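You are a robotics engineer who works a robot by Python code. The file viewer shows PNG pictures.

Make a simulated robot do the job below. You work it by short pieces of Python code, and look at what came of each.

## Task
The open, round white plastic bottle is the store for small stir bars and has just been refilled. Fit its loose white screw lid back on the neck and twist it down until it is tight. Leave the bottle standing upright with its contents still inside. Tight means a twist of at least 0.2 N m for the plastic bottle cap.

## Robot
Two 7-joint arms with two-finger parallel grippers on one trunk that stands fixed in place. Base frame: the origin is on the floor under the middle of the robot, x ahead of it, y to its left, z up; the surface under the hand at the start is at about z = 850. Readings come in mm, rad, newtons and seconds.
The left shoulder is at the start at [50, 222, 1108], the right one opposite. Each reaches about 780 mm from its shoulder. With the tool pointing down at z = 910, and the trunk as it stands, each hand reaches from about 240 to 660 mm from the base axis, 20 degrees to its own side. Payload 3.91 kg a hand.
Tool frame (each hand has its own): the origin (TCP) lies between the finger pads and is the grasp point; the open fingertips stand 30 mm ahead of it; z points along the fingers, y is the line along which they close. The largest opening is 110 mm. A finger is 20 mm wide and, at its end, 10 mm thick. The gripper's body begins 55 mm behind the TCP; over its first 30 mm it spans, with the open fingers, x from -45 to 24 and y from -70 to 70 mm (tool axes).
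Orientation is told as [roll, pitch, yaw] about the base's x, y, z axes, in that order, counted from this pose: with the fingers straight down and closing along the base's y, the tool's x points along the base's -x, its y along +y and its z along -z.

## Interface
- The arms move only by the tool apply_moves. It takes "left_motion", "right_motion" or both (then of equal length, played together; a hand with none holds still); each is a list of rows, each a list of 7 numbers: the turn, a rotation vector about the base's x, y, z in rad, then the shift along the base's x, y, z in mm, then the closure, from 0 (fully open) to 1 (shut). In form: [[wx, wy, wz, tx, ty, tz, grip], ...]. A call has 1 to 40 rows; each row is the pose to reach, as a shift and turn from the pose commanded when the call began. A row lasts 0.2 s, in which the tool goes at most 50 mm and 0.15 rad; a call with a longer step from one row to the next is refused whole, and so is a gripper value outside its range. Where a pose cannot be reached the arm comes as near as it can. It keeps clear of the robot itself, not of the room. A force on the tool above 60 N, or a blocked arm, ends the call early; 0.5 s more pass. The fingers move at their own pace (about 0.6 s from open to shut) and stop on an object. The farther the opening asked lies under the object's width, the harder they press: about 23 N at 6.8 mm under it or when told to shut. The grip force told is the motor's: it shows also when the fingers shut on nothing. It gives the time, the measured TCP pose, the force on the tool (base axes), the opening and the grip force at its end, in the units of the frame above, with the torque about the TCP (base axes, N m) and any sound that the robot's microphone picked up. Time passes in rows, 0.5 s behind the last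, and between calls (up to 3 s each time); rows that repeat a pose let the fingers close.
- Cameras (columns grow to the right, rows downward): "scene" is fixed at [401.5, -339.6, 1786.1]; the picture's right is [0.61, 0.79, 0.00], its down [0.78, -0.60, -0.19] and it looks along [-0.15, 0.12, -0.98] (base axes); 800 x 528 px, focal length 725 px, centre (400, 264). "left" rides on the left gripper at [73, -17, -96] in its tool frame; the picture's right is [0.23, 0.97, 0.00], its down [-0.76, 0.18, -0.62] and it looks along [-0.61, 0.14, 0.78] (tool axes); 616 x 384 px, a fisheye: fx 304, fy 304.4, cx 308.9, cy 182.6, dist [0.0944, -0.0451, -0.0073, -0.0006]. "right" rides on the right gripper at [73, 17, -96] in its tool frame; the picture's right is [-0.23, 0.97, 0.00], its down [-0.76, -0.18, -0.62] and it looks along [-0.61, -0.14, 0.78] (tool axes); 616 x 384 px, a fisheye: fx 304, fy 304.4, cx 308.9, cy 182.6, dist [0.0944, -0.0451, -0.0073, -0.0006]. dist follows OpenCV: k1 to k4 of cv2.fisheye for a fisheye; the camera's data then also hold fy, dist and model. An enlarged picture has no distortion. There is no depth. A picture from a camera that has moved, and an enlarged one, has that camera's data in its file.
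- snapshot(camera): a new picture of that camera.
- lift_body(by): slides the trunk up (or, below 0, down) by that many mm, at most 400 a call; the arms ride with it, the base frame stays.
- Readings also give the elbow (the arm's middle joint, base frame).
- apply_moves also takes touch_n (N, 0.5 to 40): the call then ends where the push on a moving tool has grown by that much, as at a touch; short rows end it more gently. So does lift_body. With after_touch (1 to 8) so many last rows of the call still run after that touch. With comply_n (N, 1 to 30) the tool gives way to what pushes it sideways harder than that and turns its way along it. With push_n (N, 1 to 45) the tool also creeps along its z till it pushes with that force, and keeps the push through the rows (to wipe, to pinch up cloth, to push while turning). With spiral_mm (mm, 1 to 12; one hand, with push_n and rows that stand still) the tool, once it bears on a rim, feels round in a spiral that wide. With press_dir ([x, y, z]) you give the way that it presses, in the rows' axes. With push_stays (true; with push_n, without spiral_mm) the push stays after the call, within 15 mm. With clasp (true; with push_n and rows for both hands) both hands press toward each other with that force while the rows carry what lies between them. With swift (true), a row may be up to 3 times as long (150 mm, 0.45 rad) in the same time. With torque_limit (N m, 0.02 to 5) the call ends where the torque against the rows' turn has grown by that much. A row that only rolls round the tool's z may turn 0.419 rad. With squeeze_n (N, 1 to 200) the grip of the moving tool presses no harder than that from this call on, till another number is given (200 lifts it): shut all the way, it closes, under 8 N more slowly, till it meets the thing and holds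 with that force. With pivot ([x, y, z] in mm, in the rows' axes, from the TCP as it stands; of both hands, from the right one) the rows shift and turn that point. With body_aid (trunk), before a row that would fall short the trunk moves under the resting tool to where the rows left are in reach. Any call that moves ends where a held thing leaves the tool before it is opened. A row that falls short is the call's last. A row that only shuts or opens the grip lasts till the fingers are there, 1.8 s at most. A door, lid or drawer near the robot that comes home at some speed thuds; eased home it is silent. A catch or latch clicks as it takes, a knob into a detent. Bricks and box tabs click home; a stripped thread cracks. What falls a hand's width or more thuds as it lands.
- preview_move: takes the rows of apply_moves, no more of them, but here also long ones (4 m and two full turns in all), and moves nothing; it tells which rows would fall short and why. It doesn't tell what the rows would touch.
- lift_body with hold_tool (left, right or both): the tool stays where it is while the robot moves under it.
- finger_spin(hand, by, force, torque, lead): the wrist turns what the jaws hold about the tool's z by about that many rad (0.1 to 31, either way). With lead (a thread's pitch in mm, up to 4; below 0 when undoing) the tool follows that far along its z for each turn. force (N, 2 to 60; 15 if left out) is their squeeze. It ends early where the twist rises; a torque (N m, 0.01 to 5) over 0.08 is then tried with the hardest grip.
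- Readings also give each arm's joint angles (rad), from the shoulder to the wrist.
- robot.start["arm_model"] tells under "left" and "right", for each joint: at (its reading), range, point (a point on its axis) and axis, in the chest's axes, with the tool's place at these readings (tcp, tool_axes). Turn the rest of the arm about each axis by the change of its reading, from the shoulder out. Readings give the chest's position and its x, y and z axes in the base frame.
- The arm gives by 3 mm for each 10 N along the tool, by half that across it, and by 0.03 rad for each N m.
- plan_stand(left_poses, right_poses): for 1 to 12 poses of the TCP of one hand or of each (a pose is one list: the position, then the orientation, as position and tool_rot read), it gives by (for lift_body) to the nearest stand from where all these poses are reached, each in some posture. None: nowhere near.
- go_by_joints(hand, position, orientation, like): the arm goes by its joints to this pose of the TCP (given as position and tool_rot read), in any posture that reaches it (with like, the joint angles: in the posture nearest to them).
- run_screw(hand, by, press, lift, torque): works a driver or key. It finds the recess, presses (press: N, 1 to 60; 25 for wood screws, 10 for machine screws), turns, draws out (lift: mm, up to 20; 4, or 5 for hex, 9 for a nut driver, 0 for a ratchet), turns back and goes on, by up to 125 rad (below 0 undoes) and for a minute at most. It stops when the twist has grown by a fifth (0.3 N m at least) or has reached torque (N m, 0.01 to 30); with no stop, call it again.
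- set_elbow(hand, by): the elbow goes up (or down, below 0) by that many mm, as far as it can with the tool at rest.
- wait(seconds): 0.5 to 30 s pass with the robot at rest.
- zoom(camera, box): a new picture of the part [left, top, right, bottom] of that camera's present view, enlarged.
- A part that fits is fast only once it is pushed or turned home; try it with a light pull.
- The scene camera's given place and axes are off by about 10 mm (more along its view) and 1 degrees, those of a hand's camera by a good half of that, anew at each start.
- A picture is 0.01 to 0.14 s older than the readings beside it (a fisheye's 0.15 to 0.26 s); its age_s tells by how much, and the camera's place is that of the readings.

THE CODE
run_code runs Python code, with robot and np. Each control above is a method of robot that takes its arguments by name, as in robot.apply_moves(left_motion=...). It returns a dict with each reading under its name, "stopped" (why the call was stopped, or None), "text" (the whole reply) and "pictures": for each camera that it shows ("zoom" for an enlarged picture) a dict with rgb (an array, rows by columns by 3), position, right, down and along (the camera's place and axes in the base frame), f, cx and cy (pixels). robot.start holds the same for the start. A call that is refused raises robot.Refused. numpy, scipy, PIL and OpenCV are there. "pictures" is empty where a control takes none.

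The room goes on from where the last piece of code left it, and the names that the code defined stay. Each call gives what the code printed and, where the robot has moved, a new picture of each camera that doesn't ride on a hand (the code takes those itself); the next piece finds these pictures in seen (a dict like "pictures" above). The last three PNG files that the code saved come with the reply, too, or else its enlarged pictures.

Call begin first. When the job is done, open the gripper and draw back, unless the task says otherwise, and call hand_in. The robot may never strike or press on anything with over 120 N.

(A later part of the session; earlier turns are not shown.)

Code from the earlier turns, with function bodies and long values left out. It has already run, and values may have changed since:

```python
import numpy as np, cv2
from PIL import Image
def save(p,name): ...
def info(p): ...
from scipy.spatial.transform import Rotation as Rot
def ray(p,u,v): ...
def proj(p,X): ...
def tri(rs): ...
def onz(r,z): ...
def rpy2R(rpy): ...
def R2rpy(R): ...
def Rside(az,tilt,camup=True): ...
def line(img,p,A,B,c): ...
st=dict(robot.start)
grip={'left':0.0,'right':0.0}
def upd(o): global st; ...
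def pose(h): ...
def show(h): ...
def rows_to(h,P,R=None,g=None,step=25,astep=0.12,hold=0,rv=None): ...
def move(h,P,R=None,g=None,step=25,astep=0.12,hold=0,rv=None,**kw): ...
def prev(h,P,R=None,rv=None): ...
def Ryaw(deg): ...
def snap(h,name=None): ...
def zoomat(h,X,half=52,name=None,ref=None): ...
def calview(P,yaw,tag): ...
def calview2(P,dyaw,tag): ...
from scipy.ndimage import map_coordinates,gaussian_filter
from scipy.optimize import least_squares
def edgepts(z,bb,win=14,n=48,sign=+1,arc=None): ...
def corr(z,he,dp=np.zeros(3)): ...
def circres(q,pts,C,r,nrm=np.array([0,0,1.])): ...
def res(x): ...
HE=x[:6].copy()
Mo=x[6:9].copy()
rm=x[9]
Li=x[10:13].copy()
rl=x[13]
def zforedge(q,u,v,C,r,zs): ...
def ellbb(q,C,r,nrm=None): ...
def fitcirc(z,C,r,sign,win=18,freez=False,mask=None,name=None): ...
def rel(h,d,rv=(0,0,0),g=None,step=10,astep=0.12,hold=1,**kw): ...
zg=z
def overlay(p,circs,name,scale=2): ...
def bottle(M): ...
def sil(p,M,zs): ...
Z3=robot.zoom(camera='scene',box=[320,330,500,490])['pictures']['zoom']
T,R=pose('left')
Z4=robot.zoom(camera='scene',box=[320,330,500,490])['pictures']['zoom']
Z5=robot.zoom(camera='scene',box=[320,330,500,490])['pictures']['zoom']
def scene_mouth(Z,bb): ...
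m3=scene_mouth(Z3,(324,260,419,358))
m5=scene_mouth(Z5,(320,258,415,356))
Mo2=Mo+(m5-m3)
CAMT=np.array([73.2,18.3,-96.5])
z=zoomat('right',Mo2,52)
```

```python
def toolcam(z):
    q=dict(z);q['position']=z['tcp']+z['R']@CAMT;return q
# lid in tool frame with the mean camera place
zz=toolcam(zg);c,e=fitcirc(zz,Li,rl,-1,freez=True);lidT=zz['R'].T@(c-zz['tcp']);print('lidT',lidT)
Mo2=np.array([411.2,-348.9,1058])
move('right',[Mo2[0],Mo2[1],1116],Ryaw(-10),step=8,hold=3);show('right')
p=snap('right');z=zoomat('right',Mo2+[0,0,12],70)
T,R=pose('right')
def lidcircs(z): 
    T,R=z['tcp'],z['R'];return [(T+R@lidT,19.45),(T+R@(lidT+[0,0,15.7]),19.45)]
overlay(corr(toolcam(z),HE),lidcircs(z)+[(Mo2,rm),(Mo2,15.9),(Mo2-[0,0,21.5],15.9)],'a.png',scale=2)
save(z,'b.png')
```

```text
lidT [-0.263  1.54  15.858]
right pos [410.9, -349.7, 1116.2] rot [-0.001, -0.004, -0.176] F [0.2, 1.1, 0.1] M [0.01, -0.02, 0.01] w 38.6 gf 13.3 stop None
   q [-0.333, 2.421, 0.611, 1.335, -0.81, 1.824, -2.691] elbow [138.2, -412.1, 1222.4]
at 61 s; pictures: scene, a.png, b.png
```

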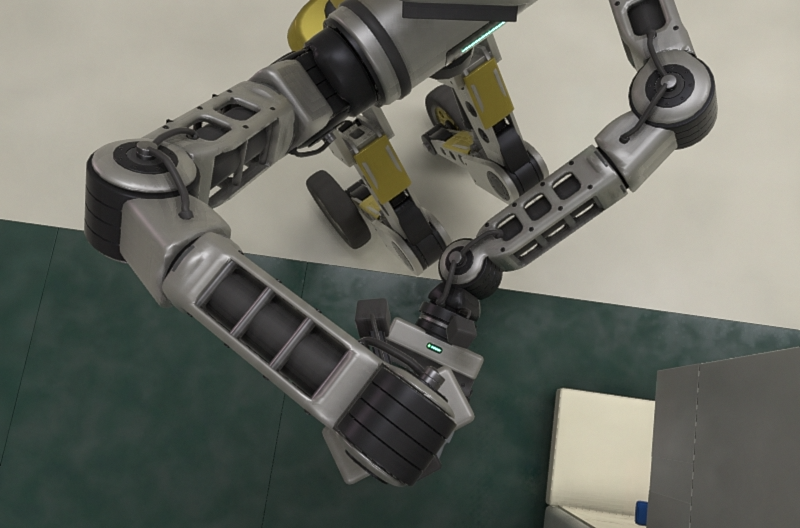

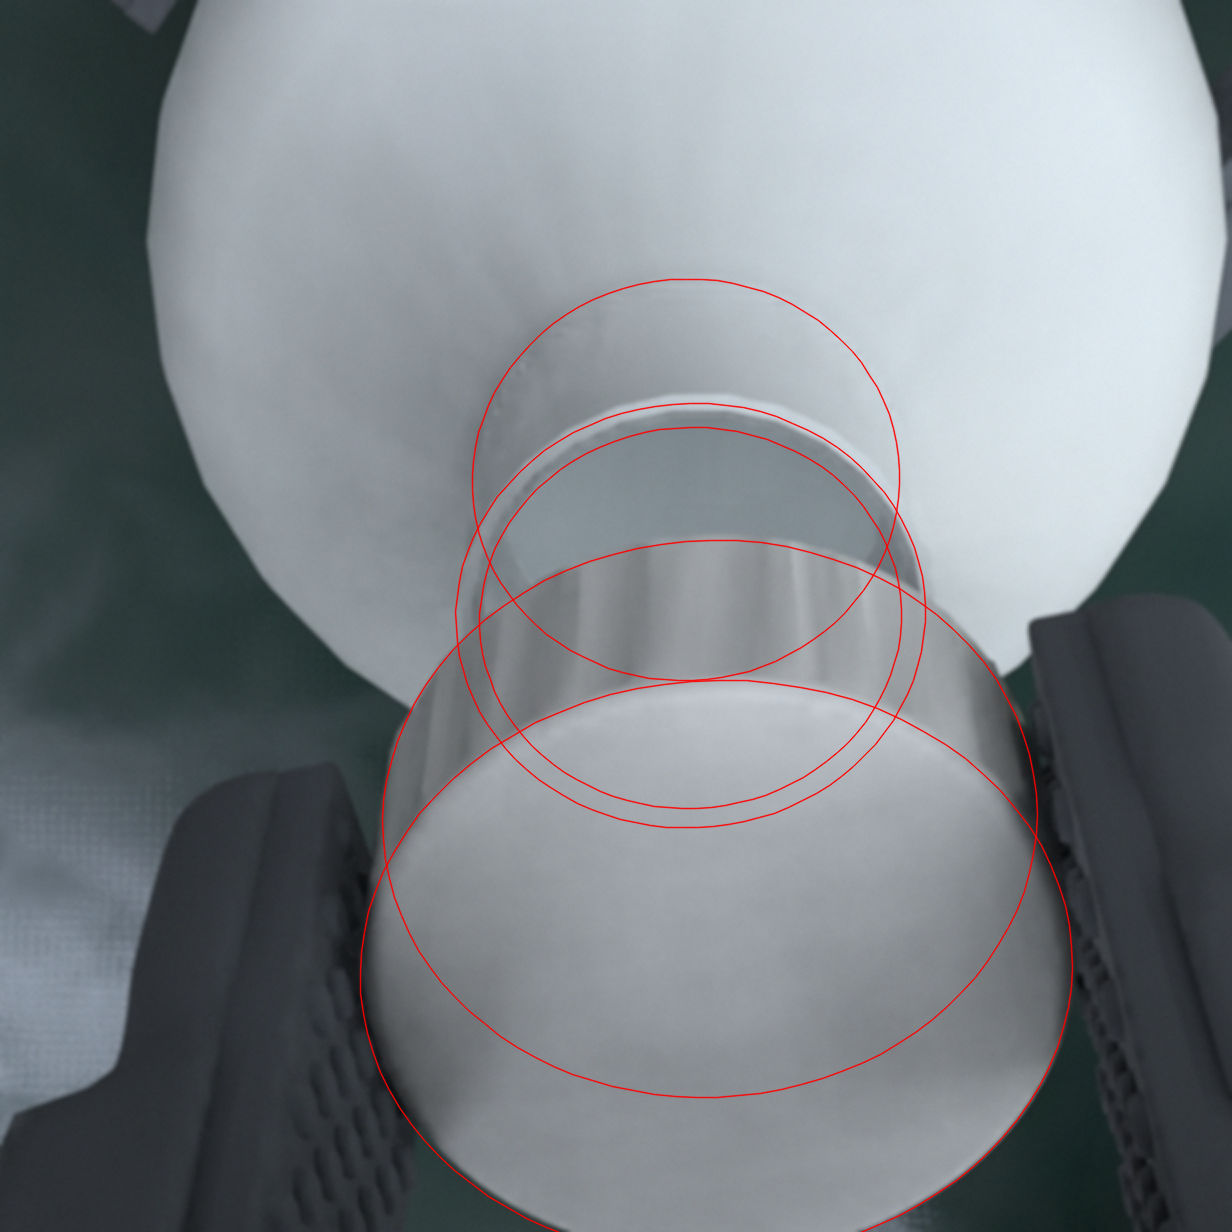

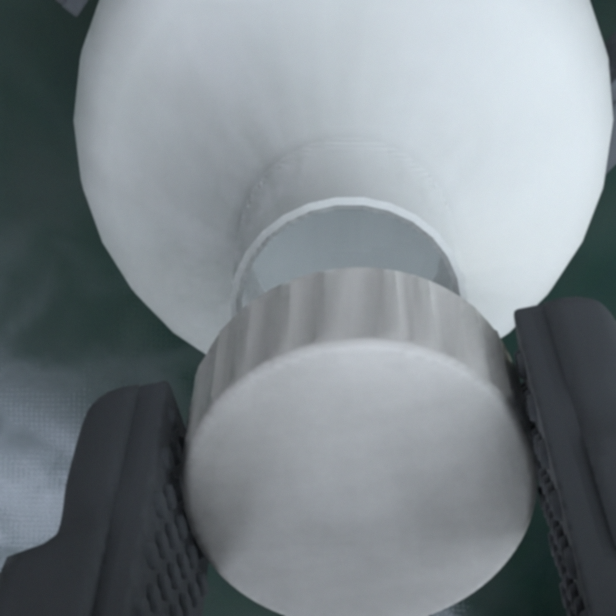

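```python
def arcfit(z,C,r,half=62,sign=-1,win=1.5):
    q=corr(toolcam(z),HE);g=gaussian_filter(np.asarray(z['rgb'],float).mean(2),1.0)
    f=(q['position']-C)[:2];a0=np.arctan2(f[1],f[0]);pts=[]
    for a in a0+np.radians(np.linspace(-half,half,31)):
        s=np.arange(r-win,r+win,.03);X=C+s[:,None]*np.array([np.cos(a),np.sin(a),0])
        uv=proj(q,X);v=map_coordinates(g,[uv[:,1],uv[:,0]],order=1);pts.append(uv[np.argmax(sign*np.gradient(v))])
    pts=np.array(pts)
    s=least_squares(lambda x:circres(q,pts,np.r_[x,C[2]],r)/.1,C[:2],loss='soft_l1')
    return np.r_[s.x,C[2]],np.std(s.fun)*.1,pts
T,R=pose('right')
c,e,pts=arcfit(z,Mo2+R@[0.6,0.6,0],15.9,win=0.9);print(c,e,R.T@(c-T),'offset from lid axis',R.T@(c-T)-lidT)
im=np.ascontiguousarray(z['rgb']).copy()
for p_ in pts: cv2.circle(im,tuple(p_.round().astype(int)),1,(255,0,0),-1)
Image.fromarray(im).save('a.png')
off=R.T@(c-T)-lidT
```

```text
[ 410.77  -348.309 1057.997] 0.18057635737932606 [ 0.604  1.405 58.2  ] offset from lid axis [ 0.867 -0.134 42.342]
at 61 s; pictures: a.png
```

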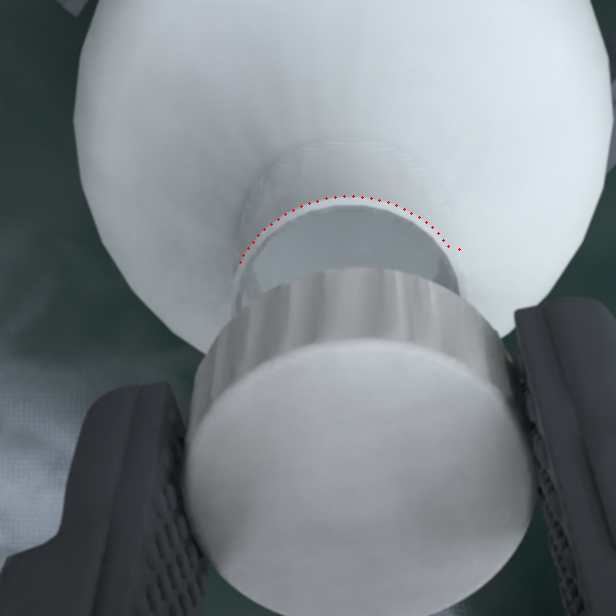

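```python
d=R@np.array([0.7,-0.1,0]);d[2]=-10
rel('right',d,step=4,hold=2);show('right')
p=snap('right');z=zoomat('right',Mo2+[0,0,8],70,'a.png');T,R=pose('right')
c,e,pts=arcfit(z,np.r_[(T+R@(lidT+[0,0,30]))[:2],1058],15.9,half=45,win=1.0);print(c,e,'offset',R.T@(c-T)-lidT)
```

```text
right pos [410.4, -349.0, 1106.4] rot [-0.001, -0.004, -0.176] F [0.6, -0.2, -0.6] M [-0.02, -0.01, -0.02] w 38.6 gf 13.1 stop None
   q [-0.332, 2.403, 0.602, 1.37, -0.819, 1.803, -2.679] elbow [140.9, -414.7, 1218.0]
[ 411.608 -347.474 1058.   ] 0.1612778276893302 offset [-0.466  0.223 32.544]
at 62 s; pictures: scene, a.png
```

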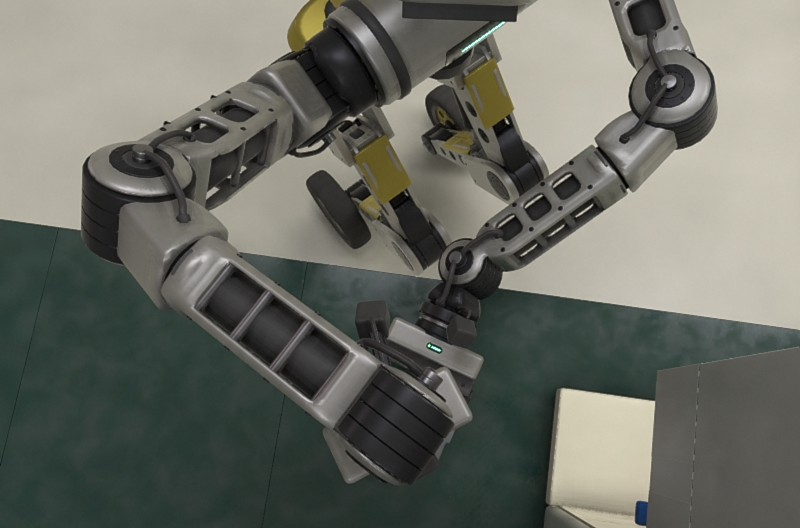

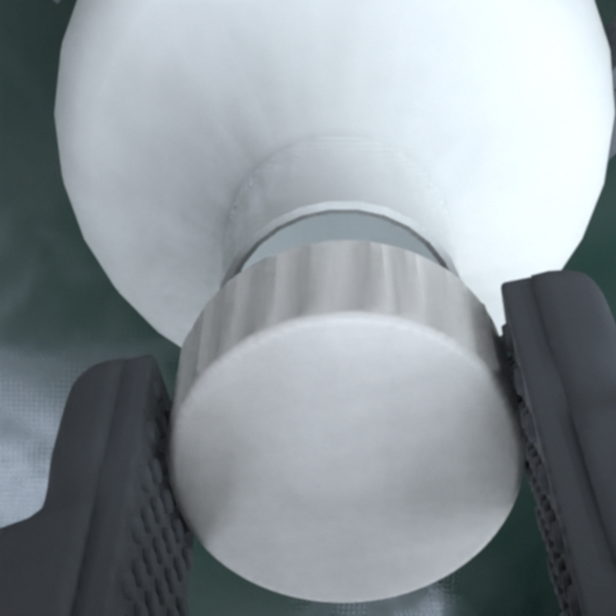

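```python
rel('right',[0,0,-12],step=3,hold=1,touch_n=3);show('right')
if not st['stopped']:
    rel('right',[0,0,-20],step=0.8,hold=0,touch_n=3);show('right')
show('left')
p=snap('right','a.png');z=zoomat('right',Mo2,70,'b.png')
```

```text
right pos [408.7, -349.0, 1095.3] rot [-0.001, -0.004, -0.176] F [-0.3, -0.5, 0.2] M [-0.04, -0.01, -0.01] w 38.6 gf 12.9 stop None
   q [-0.328, 2.381, 0.593, 1.417, -0.829, 1.772, -2.662] elbow [137.7, -419.1, 1214.2]
STOP stopped in row 22 (right hand): the force on the tool changed by as much as was asked; the commanded pose now lies on the row's line, as far along as the tool got
right pos [409.4, -348.4, 1080.0] rot [-0.001, -0.004, -0.176] F [-1.0, 0.4, 1.4] M [0.02, 0.01, -0.01] w 38.6 gf 12.8 stop stopped in row 22 (right hand): the force on the tool changed by as much as was asked; the commanded pose now lies on the row's line, as far along as the tool got
   q [-0.332, 2.36, 0.583, 1.463, -0.845, 1.737, -2.646] elbow [137.9, -422.2, 1211.3]
left pos [409.4, -348.1, 943.5] rot [-0.038, 1.501, 2.022] F [1.0, 0.6, 0.9] M [0.01, 0.01, -0.01] w 88.7 gf 18.0 stop stopped in row 22 (right hand): the force on the tool changed by as much as was asked; the commanded pose now lies on the row's line, as far along as the tool got
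   q [1.747, -0.382, -1.908, 1.321, -0.129, -0.597, -1.056] elbow [314.4, 95.0, 1045.8]
at 68 s; pictures: scene, a.png, b.png
```

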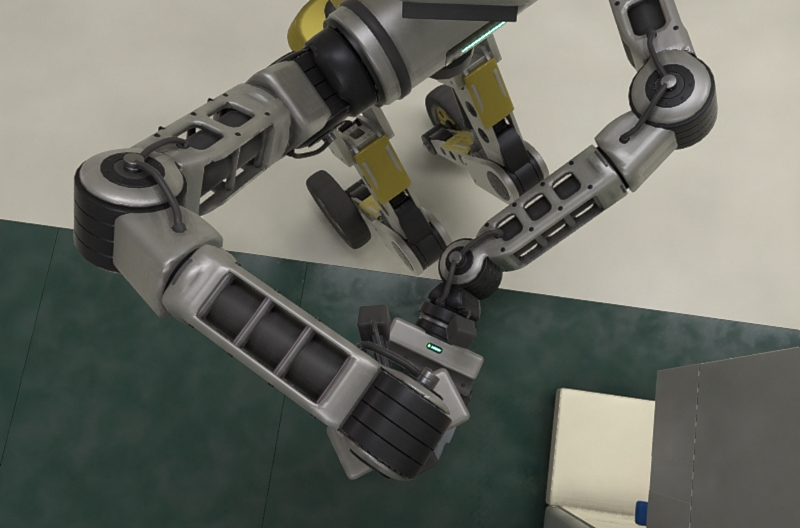

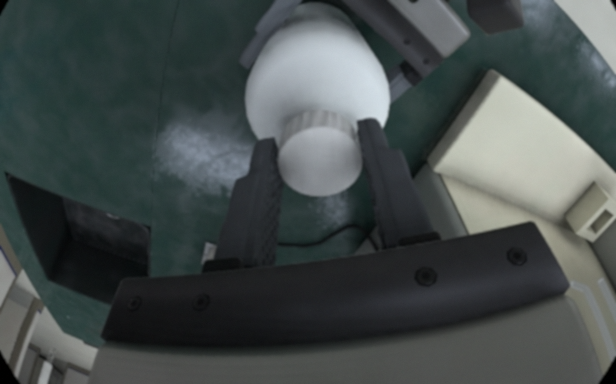

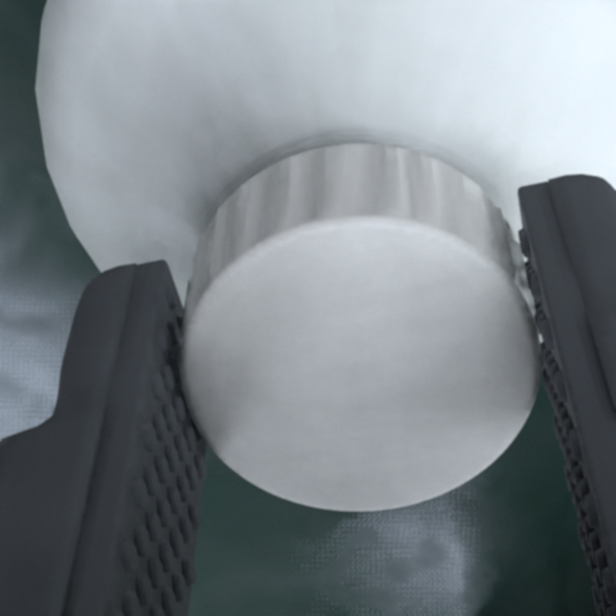

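```python
rel('right',[0,0,0],g=1.0,hold=3,squeeze_n=200);show('right')
turned=0
def twist(ang,step=0.1,hold=0,**kw):
    global turned
    R0_=pose('right')[1]
    n=int(np.ceil(abs(ang)/step))
    rows=[[0,0,-ang*(i+1)/n,0,0,0,grip['right']] for i in range(n)];rows+=[rows[-1]]*hold
    o=upd(robot.apply_moves(right_motion=rows,**kw))
    d=-Rot.from_matrix(pose('right')[1]@R0_.T).as_rotvec()[2];turned+=d
    print('turned',round(d,3),'total',round(turned,3));show('right')
    print('   left F',st['left_ft_force'],'M',st['left_moment'],st['left_position'])
    extra=[l for l in o['text'].split('\n') if not l.startswith(('left_','right_','time','chest','trunk'))]
    print('  ',extra)
    return o
o=twist(1.0,push_n=5,torque_limit=0.15)
p=snap('right','a.png');z=zoomat('right',Mo2,70,'b.png')
```

```text
right pos [409.4, -348.4, 1080.0] rot [-0.001, -0.004, -0.176] F [-0.3, -0.4, -0.4] M [0.0, 0.02, 0.01] w 38.2 gf 22.1 stop None
   q [-0.332, 2.36, 0.583, 1.463, -0.845, 1.737, -2.646] elbow [137.9, -422.2, 1211.3]
turned 0.991 total 0.991
right pos [409.5, -348.3, 1079.5] rot [0.001, -0.002, -1.167] F [0.2, 2.2, 5.7] M [0.04, 0.09, 0.04] w 38.2 gf 22.4 stop None
   q [-0.255, 2.466, 0.389, 1.464, -0.717, 1.646, -1.744] elbow [129.8, -400.6, 1232.9]
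   left F [-0.1, -1.7, 0.0] M [0.07, 0.0, -0.02] [409.1, -348.2, 943.6]
   ["right joints allow a turn about the tool's z of: [4.712, -1.396]"]
at 71 s; pictures: scene, a.png, b.png
```

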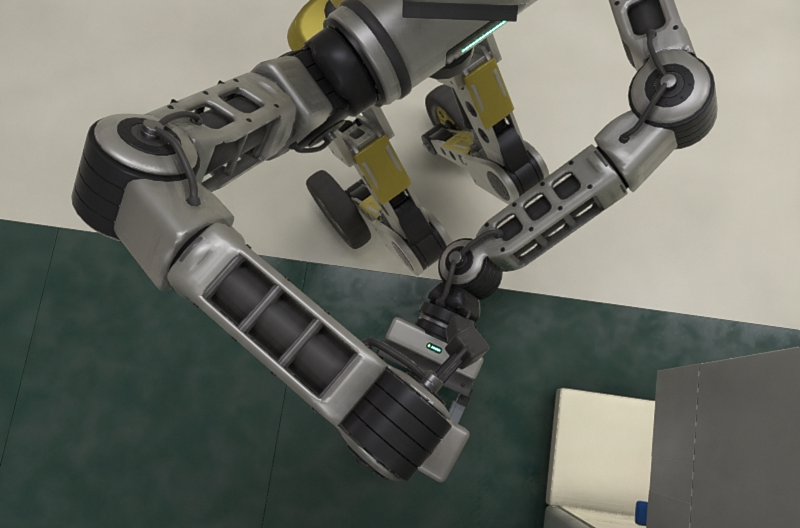

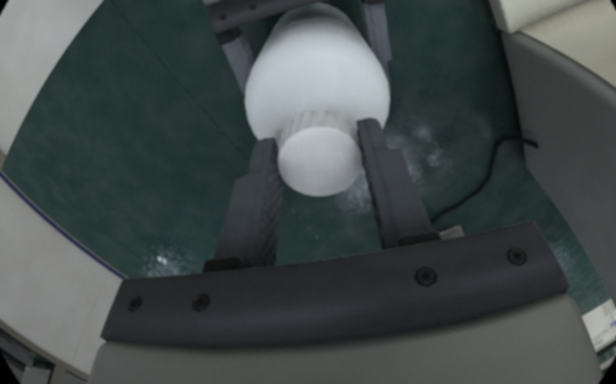

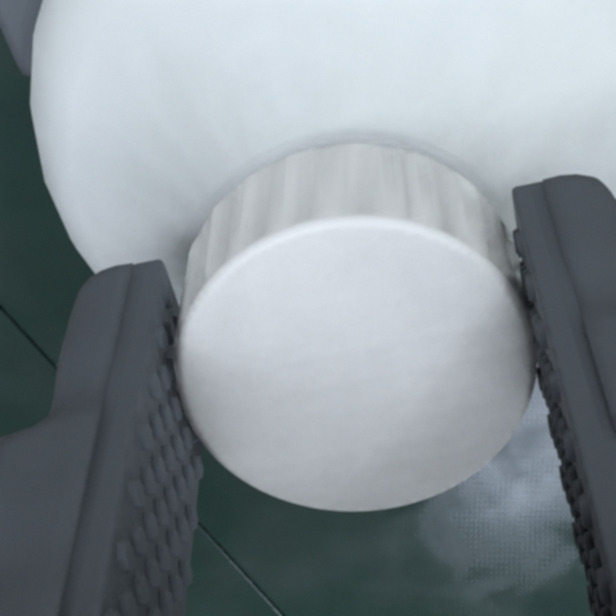

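```python
for k in range(3):
    o=twist(1.0,step=0.08,push_n=5,torque_limit=0.15)
    if o['stopped'] or np.hypot(*st['right_ft_force'][:2])>8 or st['right_moment'][2]>0.13: break
p=snap('right','a.png');z=zoomat('right',Mo2,70,'b.png')
```

```text
turned 1.007 total 1.998
right pos [408.5, -348.9, 1079.5] rot [0.0, 0.005, -2.174] F [2.5, 1.0, 5.8] M [-0.1, 0.04, 0.03] w 38.2 gf 22.3 stop None
   q [-0.209, 2.585, 0.218, 1.464, -0.579, 1.564, -0.841] elbow [121.1, -376.5, 1253.3]
   left F [-2.5, -2.0, 0.9] M [0.04, -0.13, -0.03] [408.8, -348.2, 943.7]
   ["right joints allow a turn about the tool's z of: [3.665, -2.443]"]
turned 0.999 total 2.997
right pos [409.7, -349.5, 1078.3] rot [-0.003, 0.009, 3.11] F [2.8, -1.2, 4.5] M [-0.05, 0.04, 0.09] w 38.2 gf 22.5 stop None
   q [-0.206, 2.583, 0.218, 1.47, -0.583, 1.559, 0.162] elbow [121.7, -373.6, 1256.2]
   left F [-2.7, -0.5, 0.7] M [0.03, -0.21, -0.07] [408.6, -346.0, 943.9]
   ["right joints allow a turn about the tool's z of: [2.793, -3.491]"]
turned 1.003 total 4.0
right pos [409.6, -349.0, 1078.5] rot [-0.002, 0.005, 2.107] F [0.8, -1.4, 6.4] M [-0.07, 0.04, 0.03] w 38.2 gf 22.6 stop None
   q [-0.208, 2.583, 0.22, 1.471, -0.588, 1.559, 1.168] elbow [124.1, -375.8, 1252.0]
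   left F [-0.4, 1.0, 0.5] M [-0.01, -0.06, -0.05] [408.9, -345.5, 943.9]
   ["right joints allow a turn about the tool's z of: [1.745, -4.538]"]
at 80 s; pictures: scene, a.png, b.png
```

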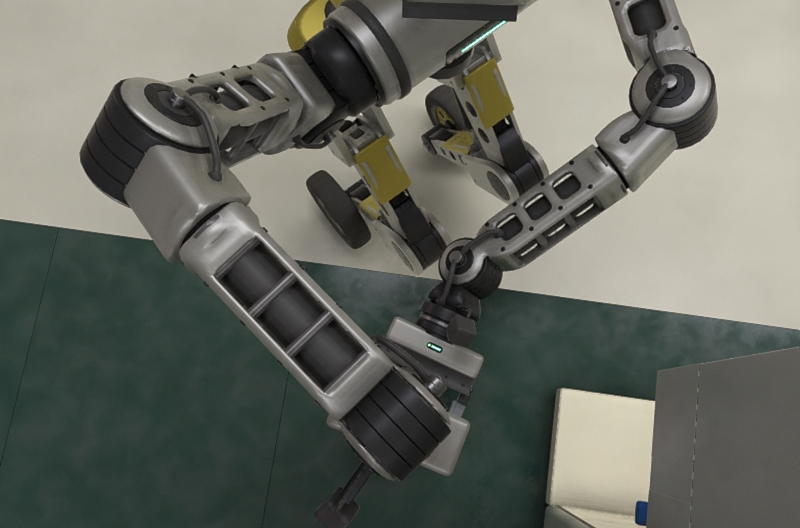

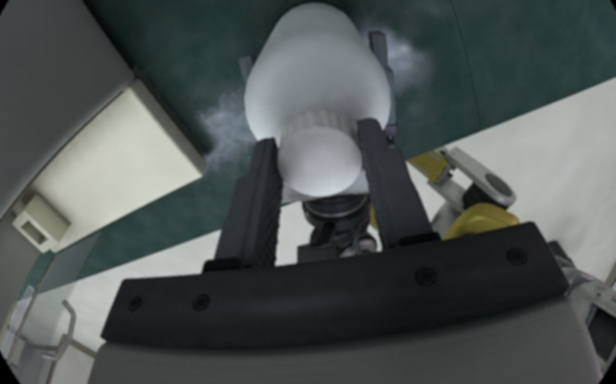

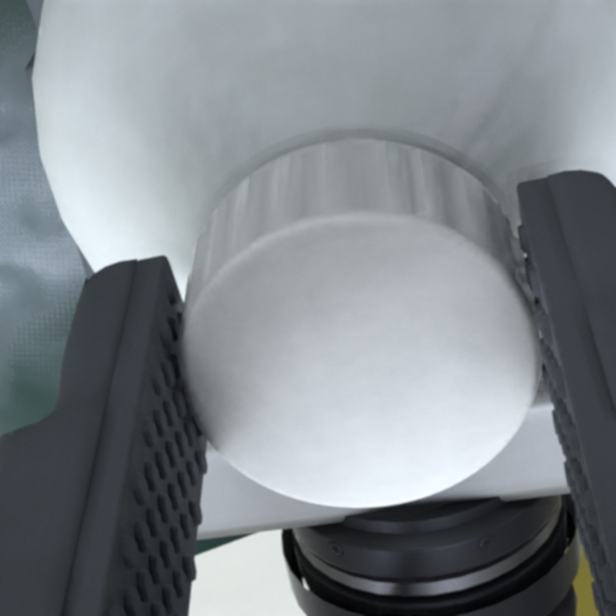

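```python
for k in range(2):
    o=twist(0.78,step=0.05,push_n=5,torque_limit=0.15)
    if o['stopped'] or np.hypot(*st['right_ft_force'][:2])>8 or st['right_moment'][2]>0.15: break
o=upd(robot.wait(seconds=1));show('right');show('left')
p=snap('right','a.png');z=zoomat('right',Mo2,70,'b.png')
```

```text
turned 0.417 total 4.417
right pos [409.6, -349.3, 1078.2] rot [-0.004, 0.003, 1.69] F [0.4, 0.0, -0.1] M [0.04, 0.02, 0.03] w 38.2 gf 21.9 stop stopped in row 9 (right hand): the torque grew by the amount asked; the commanded pose is now the measured one
   q [-0.209, 2.58, 0.223, 1.471, -0.59, 1.562, 1.585] elbow [122.1, -377.6, 1252.4]
   left F [-1.2, 0.3, -0.3] M [0.03, -0.03, -0.01] [409.1, -345.6, 943.9]
   ["right joints allow a turn about the tool's z of: [1.396, -4.887]", 'stopped in row 9 (right hand): the torque grew by the amount asked; the commanded pose is now the measured one']
right pos [409.6, -349.4, 1078.2] rot [-0.004, 0.003, 1.69] F [-0.3, 0.0, -0.4] M [-0.01, 0.01, -0.01] w 38.2 gf 23.2 stop None
   q [-0.209, 2.58, 0.223, 1.471, -0.592, 1.562, 1.585] elbow [122.1, -377.6, 1252.4]
left pos [409.0, -345.7, 943.8] rot [-0.055, 1.503, 2.0] F [0.4, -0.1, -0.2] M [0.02, 0.0, -0.01] w 88.7 gf 17.8 stop None
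   q [1.744, -0.377, -1.906, 1.325, -0.14, -0.593, -1.054] elbow [318.0, 94.5, 1050.6]
at 84 s; pictures: scene, a.png, b.png
```

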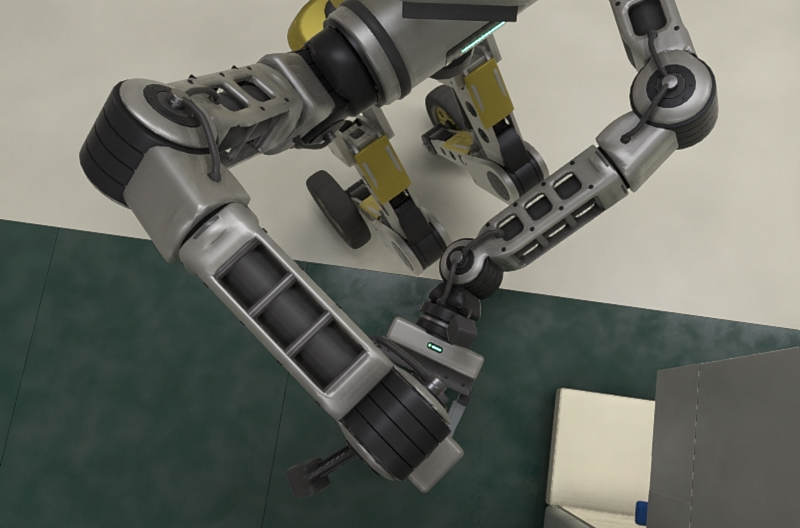

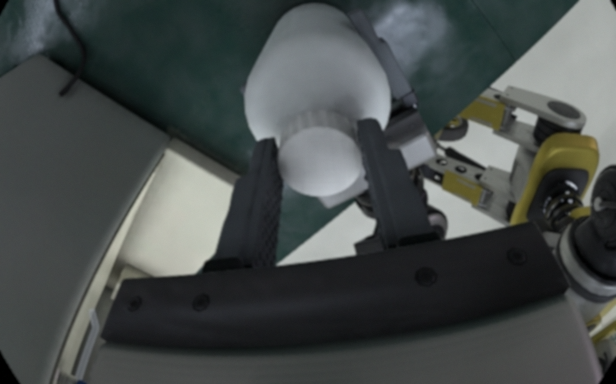

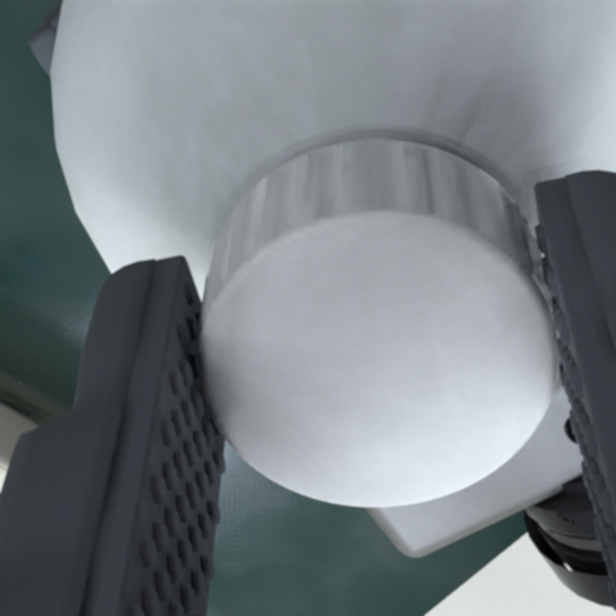

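```python
def mom(n=3):
    a=[]
    for _ in range(n):
        upd(robot.wait(seconds=0.5));a.append([st['right_moment'][2],st['left_moment'][2]])
    return np.mean(a,0)
print('base',mom())
for k in range(12):
    o=twist(0.02,step=0.01,hold=1,torque_limit=0.3)
    m=mom(2);print('   >>> Mz right,left',m)
    if o['stopped'] or m[0]>0.27: break
p=snap('right','a.png');z=zoomat('right',Mo2,70,'b.png')
```

```text
base [-0.003  0.013]
turned 0.005 total 4.422
right pos [409.5, -350.7, 1077.8] rot [0.001, 0.001, 1.685] F [-1.0, 0.1, -0.4] M [0.06, 0.03, 0.2] w 38.2 gf 22.4 stop None
   q [-0.225, 2.543, 0.274, 1.468, -0.632, 1.588, 1.621] elbow [124.1, -386.2, 1246.5]
   left F [0.2, -0.4, 0.6] M [0.02, 0.14, -0.2] [408.9, -345.7, 943.8]
   ["right joints allow a turn about the tool's z of: [1.396, -4.887]"]
   >>> Mz right,left [ 0.2   -0.195]
turned 0.024 total 4.446
right pos [409.4, -350.7, 1077.7] rot [-0.001, 0.001, 1.659] F [-0.3, 0.5, 0.5] M [0.05, -0.02, 0.23] w 38.2 gf 22.4 stop None
   q [-0.236, 2.512, 0.318, 1.468, -0.667, 1.609, 1.672] elbow [124.9, -390.6, 1242.5]
   left F [0.5, 0.0, -0.2] M [0.02, 0.07, -0.22] [408.9, -345.7, 943.8]
   ["right joints allow a turn about the tool's z of: [1.222, -4.887]"]
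   >>> Mz right,left [ 0.22 -0.21]
turned 0.021 total 4.467
right pos [409.3, -350.7, 1077.7] rot [-0.001, 0.002, 1.638] F [-0.9, 0.4, -0.6] M [0.04, 0.04, 0.22] w 38.2 gf 22.6 stop None
   q [-0.253, 2.471, 0.375, 1.468, -0.712, 1.635, 1.728] elbow [125.9, -402.0, 1235.7]
   left F [0.1, -1.2, -0.2] M [0.0, 0.03, -0.21] [408.9, -345.7, 943.7]
   ["right joints allow a turn about the tool's z of: [1.222, -4.887]"]
   >>> Mz right,left [ 0.265 -0.245]
turned 0.026 total 4.493
right pos [409.1, -350.6, 1077.7] rot [0.0, 0.002, 1.612] F [-0.1, -0.1, 1.1] M [-0.03, 0.01, 0.25] w 38.2 gf 22.9 stop None
   q [-0.271, 2.438, 0.431, 1.468, -0.752, 1.663, 1.784] elbow [130.4, -408.8, 1226.9]
   left F [0.4, -0.3, 0.5] M [0.05, 0.01, -0.24] [408.8, -345.6, 943.8]
   ["right joints allow a turn about the tool's z of: [1.222, -4.887]"]
   >>> Mz right,left [ 0.24  -0.225]
turned 0.015 total 4.508
right pos [409.2, -350.8, 1077.7] rot [-0.002, 0.001, 1.597] F [-0.3, 0.0, -1.0] M [-0.01, 0.02, 0.23] w 38.2 gf 21.9 stop None
   q [-0.295, 2.402, 0.494, 1.466, -0.794, 1.693, 1.829] elbow [133.3, -414.3, 1218.0]
   left F [-0.8, -1.3, -0.4] M [-0.01, 0.01, -0.24] [408.8, -345.7, 943.7]
   ["right joints allow a turn about the tool's z of: [1.222, -5.061]"]
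   >>> Mz right,left [ 0.27 -0.26]
turned 0.02 total 4.528
right pos [409.0, -350.7, 1077.7] rot [-0.002, 0.001, 1.577] F [0.5, 0.9, 2.3] M [-0.03, 0.02, 0.27] w 38.2 gf 22.8 stop None
   q [-0.293, 2.403, 0.489, 1.468, -0.791, 1.689, 1.847] elbow [131.8, -414.5, 1217.9]
   left F [-1.1, -0.5, -0.8] M [0.02, 0.04, -0.26] [408.8, -345.7, 943.7]
   ["right joints allow a turn about the tool's z of: [1.222, -5.061]"]
   >>> Mz right,left [ 0.285 -0.265]
at 96 s; pictures: scene, a.png, b.png
```

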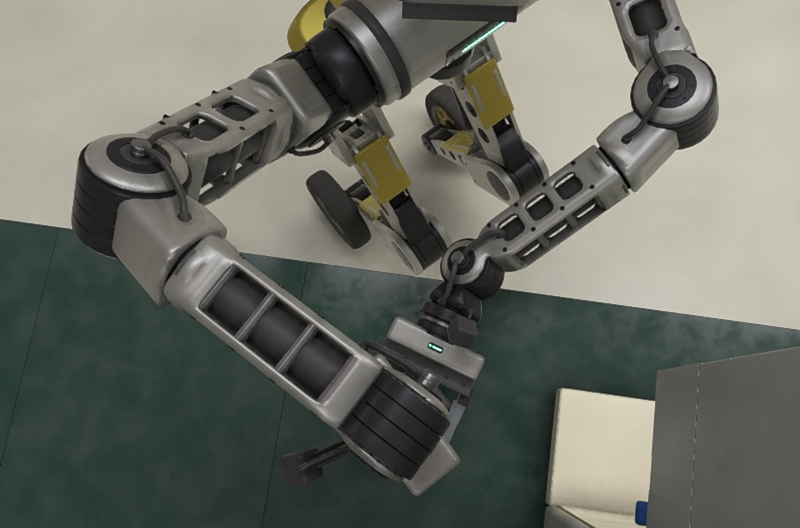

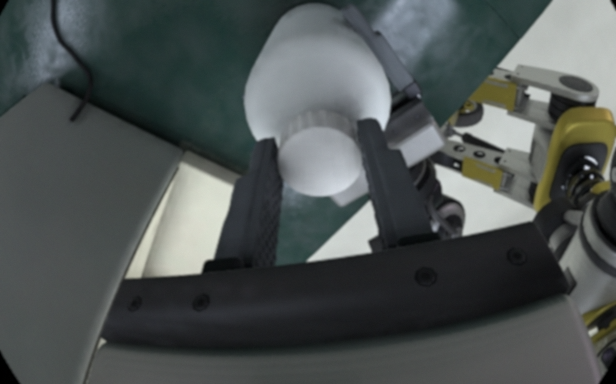

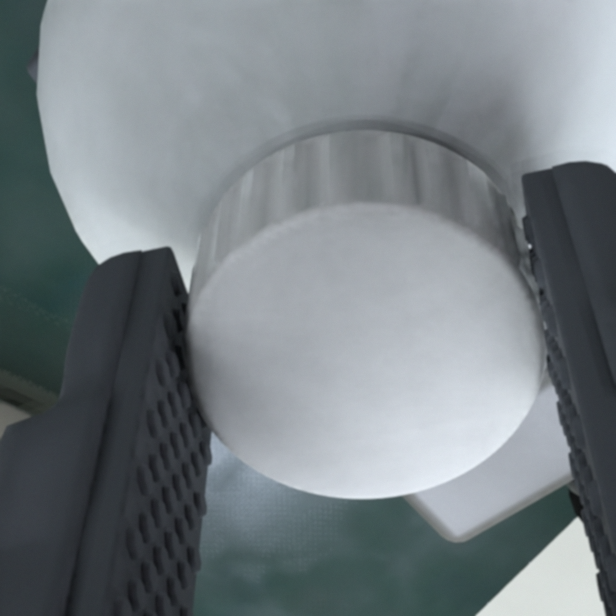

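```python
for k in range(3):
    o=twist(0.025,step=0.0125,hold=1,torque_limit=0.2)
    m=mom(4);print('   >>> Mz right,left',m)
    if o['stopped'] or (m[0]-m[1])/2>0.305: break
p=snap('right','a.png');z=zoomat('right',Mo2,70,'b.png')
```

```text
turned 0.027 total 4.555
right pos [409.0, -350.8, 1077.7] rot [-0.003, 0.002, 1.549] F [0.0, 0.6, 0.8] M [0.0, 0.01, 0.3] w 38.2 gf 22.4 stop None
   q [-0.29, 2.407, 0.482, 1.468, -0.785, 1.686, 1.873] elbow [131.2, -415.2, 1218.9]
   left F [0.3, -0.3, 0.4] M [-0.02, 0.0, -0.28] [408.7, -345.7, 943.8]
   ["right joints allow a turn about the tool's z of: [1.222, -5.061]"]
   >>> Mz right,left [ 0.307 -0.3  ]
turned 0.026 total 4.581
right pos [409.0, -350.7, 1077.7] rot [-0.002, 0.001, 1.523] F [0.4, -0.4, 0.0] M [0.0, -0.04, 0.35] w 38.2 gf 21.6 stop None
   q [-0.288, 2.41, 0.476, 1.47, -0.784, 1.684, 1.892] elbow [131.7, -415.4, 1223.2]
   left F [0.4, -0.3, 0.4] M [0.02, 0.01, -0.3] [408.8, -345.7, 943.8]
   ["right joints allow a turn about the tool's z of: [1.222, -5.061]"]
   >>> Mz right,left [ 0.29  -0.323]
at 102 s; pictures: scene, a.png, b.png
```

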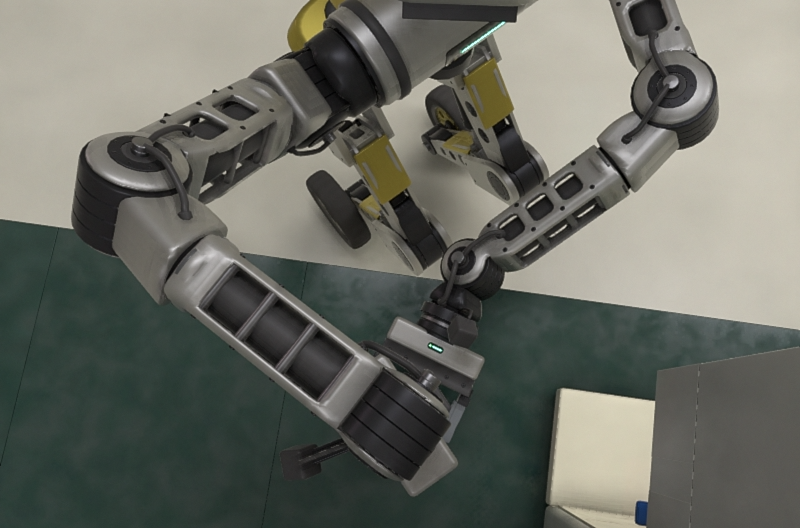

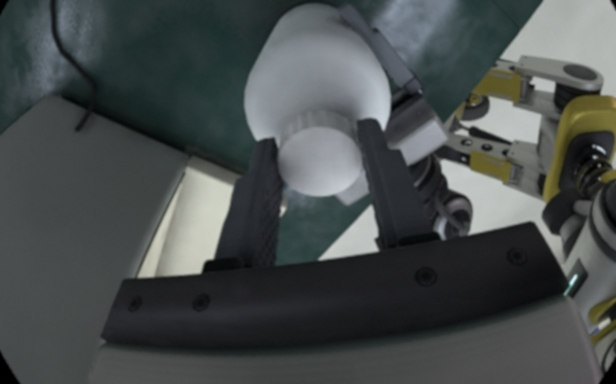

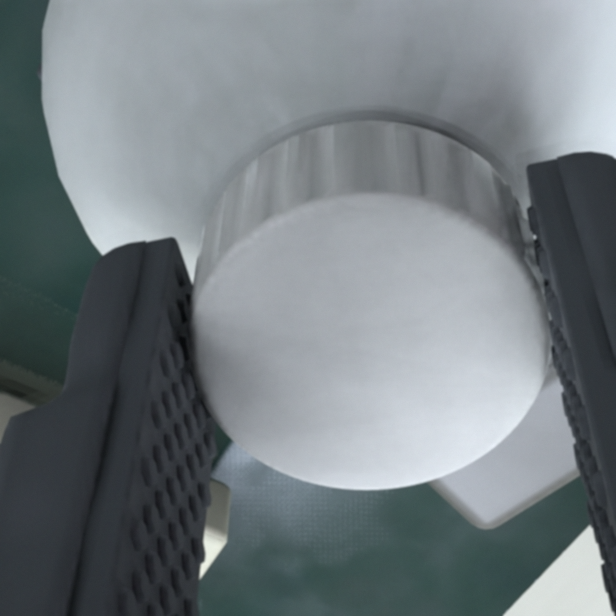

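```python
o=rel('right',[0,0,0],g=0.4,hold=4);show('right');show('left')
p=snap('right');z=zoomat('right',Mo2,70,'a.png')
rel('right',[0,0,70],step=10,hold=1);show('right')
rel('right',[-70,-80,10],rv=[0,0,1.5],g=0.0,step=15,hold=1);show('right')
Z6=robot.zoom(camera='scene',box=[320,330,500,490])['pictures']['zoom'];save(Z6,'b.png')
```

```text
right pos [409.0, -350.8, 1077.7] rot [-0.002, 0.001, 1.523] F [0.0, -0.1, 0.0] M [-0.01, -0.02, -0.02] w 66.3 gf 0.1 stop None
   q [-0.288, 2.41, 0.476, 1.468, -0.782, 1.684, 1.892] elbow [131.7, -415.4, 1223.2]
left pos [408.9, -345.7, 943.8] rot [-0.043, 1.503, 2.009] F [-0.6, 0.3, 0.4] M [0.06, 0.04, -0.02] w 88.7 gf 17.8 stop None
   q [1.745, -0.377, -1.906, 1.325, -0.138, -0.593, -1.056] elbow [318.4, 94.2, 1048.3]
right pos [409.5, -350.0, 1147.8] rot [-0.002, 0.001, 1.523] F [-0.3, 1.1, 0.4] M [0.0, -0.01, -0.01] w 66.3 gf 0.0 stop None
   q [-0.307, 2.519, 0.536, 1.208, -0.726, 1.871, 1.806] elbow [141.4, -386.6, 1238.6]
right pos [340.2, -431.0, 1158.0] rot [-0.008, 0.003, 3.025] F [-0.2, -0.7, 1.0] M [-0.02, -0.03, 0.02] w 110.0 gf 0.1 stop None
   q [-0.089, 2.295, 0.476, 1.283, -0.892, 2.021, 0.208] elbow [82.7, -439.6, 1209.0]
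at 108 s; pictures: scene, a.png, b.png
```

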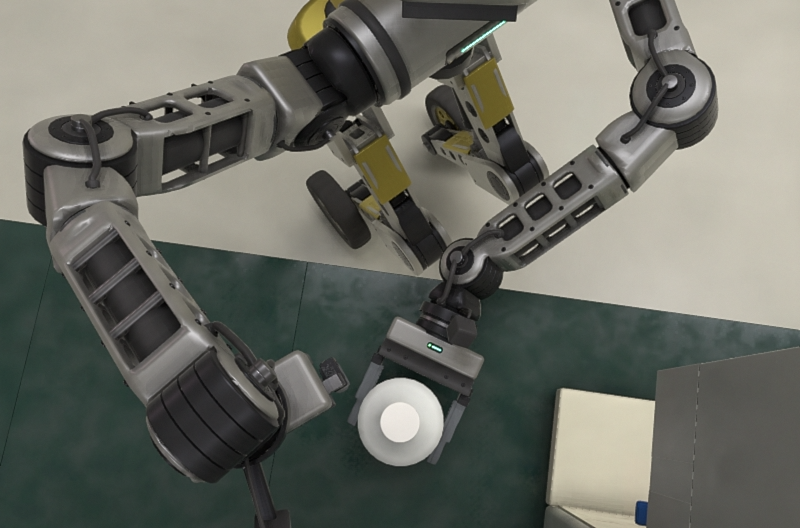

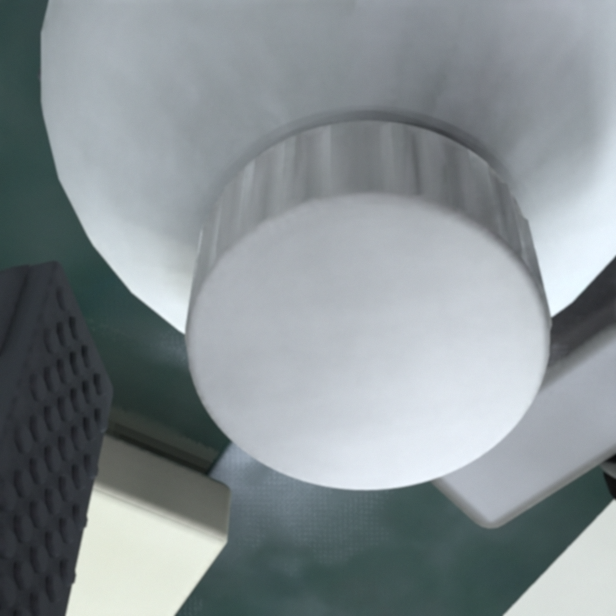

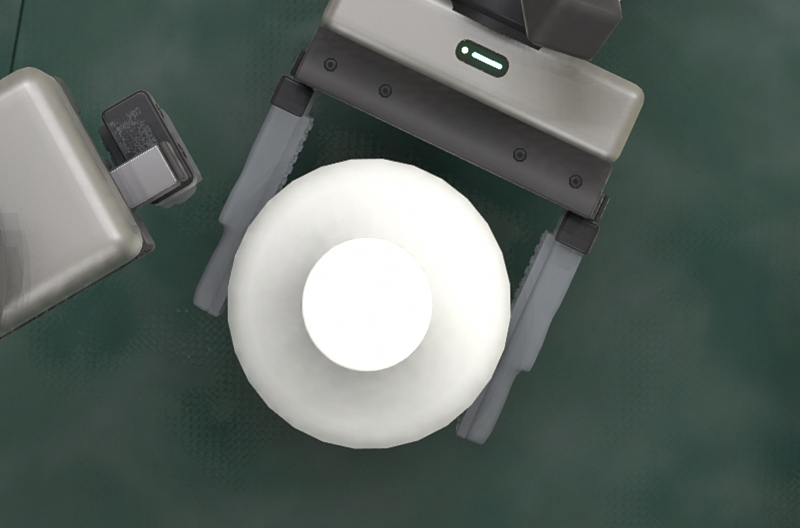

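```python
rel('left',[0,0,0],g=0.0,hold=4);show('left')
T,R=pose('left')
rel('left',-100*R[:,2],step=8,hold=1,touch_n=4);show('left')
rel('left',-30*R[:,2]+[0,0,105],step=15,hold=2);show('left')
rel('right',[-40,-20,30],step=15,hold=1)
p=snap('left','a.png');z=zoomat('left',Mo2-[0,0,5],52,'b.png')
```

```text
left pos [409.0, -345.7, 943.7] rot [-0.031, 1.501, 2.022] F [0.6, -1.3, 0.1] M [0.0, 0.0, -0.02] w 109.8 gf 0.0 stop None
   q [1.742, -0.377, -1.906, 1.323, -0.14, -0.593, -1.054] elbow [318.4, 94.2, 1048.3]
left pos [362.4, -258.6, 949.9] rot [-0.031, 1.501, 2.022] F [0.6, 0.1, 0.1] M [-0.04, -0.01, -0.01] w 109.8 gf 0.2 stop None
   q [1.817, -0.119, -1.901, 1.833, -0.131, -0.833, -1.086] elbow [334.8, 169.5, 1075.1]
left pos [347.8, -232.4, 1058.4] rot [-0.036, 1.501, 2.019] F [0.2, 0.3, -0.3] M [-0.01, 0.01, 0.01] w 109.8 gf 0.1 stop None
   q [2.124, 0.012, -1.761, 1.953, 0.19, -0.749, -1.133] elbow [307.5, 206.0, 1160.8]
at 117 s; pictures: scene, a.png, b.png
```

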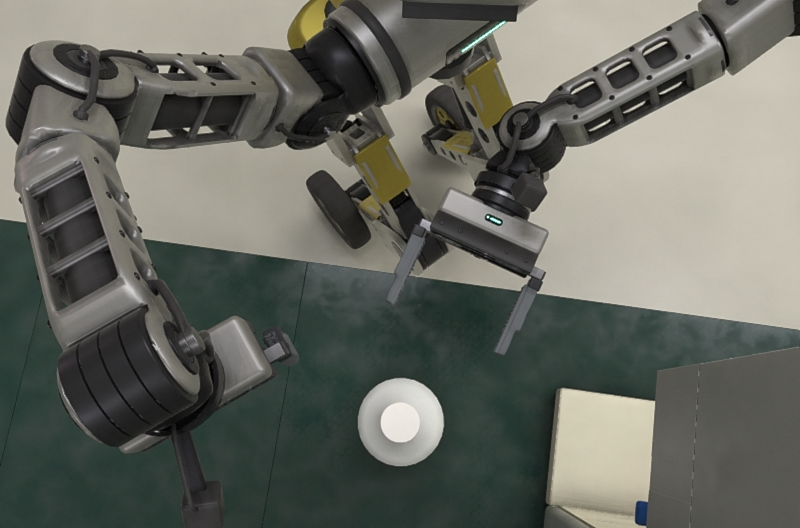

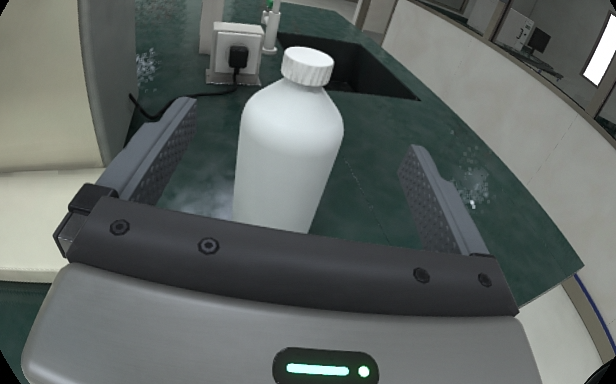

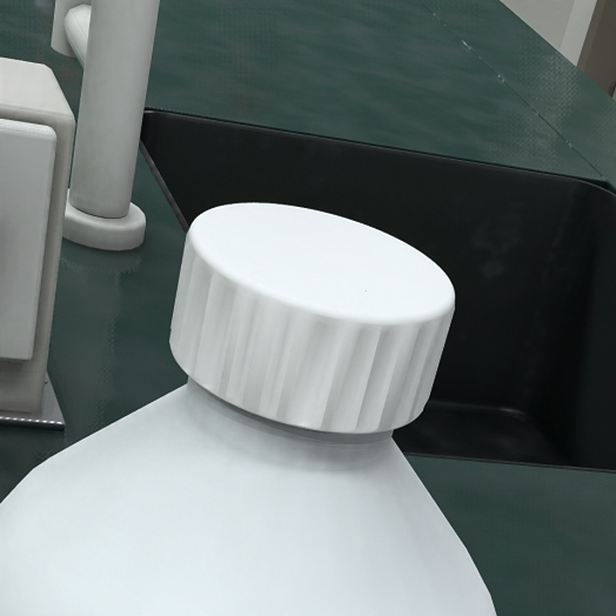

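```python
pts=np.array([(186,238),(200,213),(255,203),(330,215),(400,243),(445,277),(455,298),(435,318),(380,324),(310,315),(240,289),(200,260)],float)
def f(x):
    n=np.array([x[3],x[4],1.]);n/=np.linalg.norm(n);return circres(z,pts,x[:3],19.3,n)
s=least_squares(f,[411,-349,1062,0,0]);print(s.x[:3],np.degrees(s.x[3:]),np.std(s.fun))
s2=least_squares(lambda x:circres(z,pts,x,19.3),[411,-349,1062]);print(s2.x,np.std(s2.fun))
C=s2.x
overlay(z,[(C,19.3),(C-[0,0,15.7],19.45)],'a.png',scale=1)
```

```text
[ 414.161 -353.344 1060.738] [-0.579  0.889] 0.20589341947789924
[ 411.864 -348.153 1062.69 ] 0.4217139567794311
at 117 s; pictures: a.png
```

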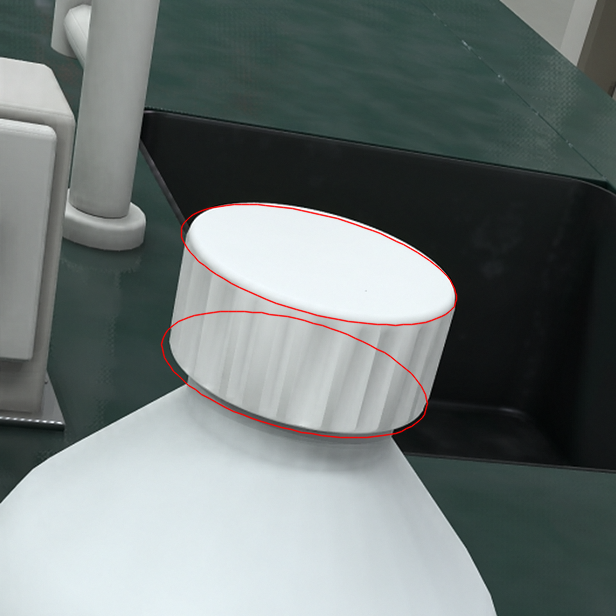

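Request:
hand_in()

```text
Handed in.
```

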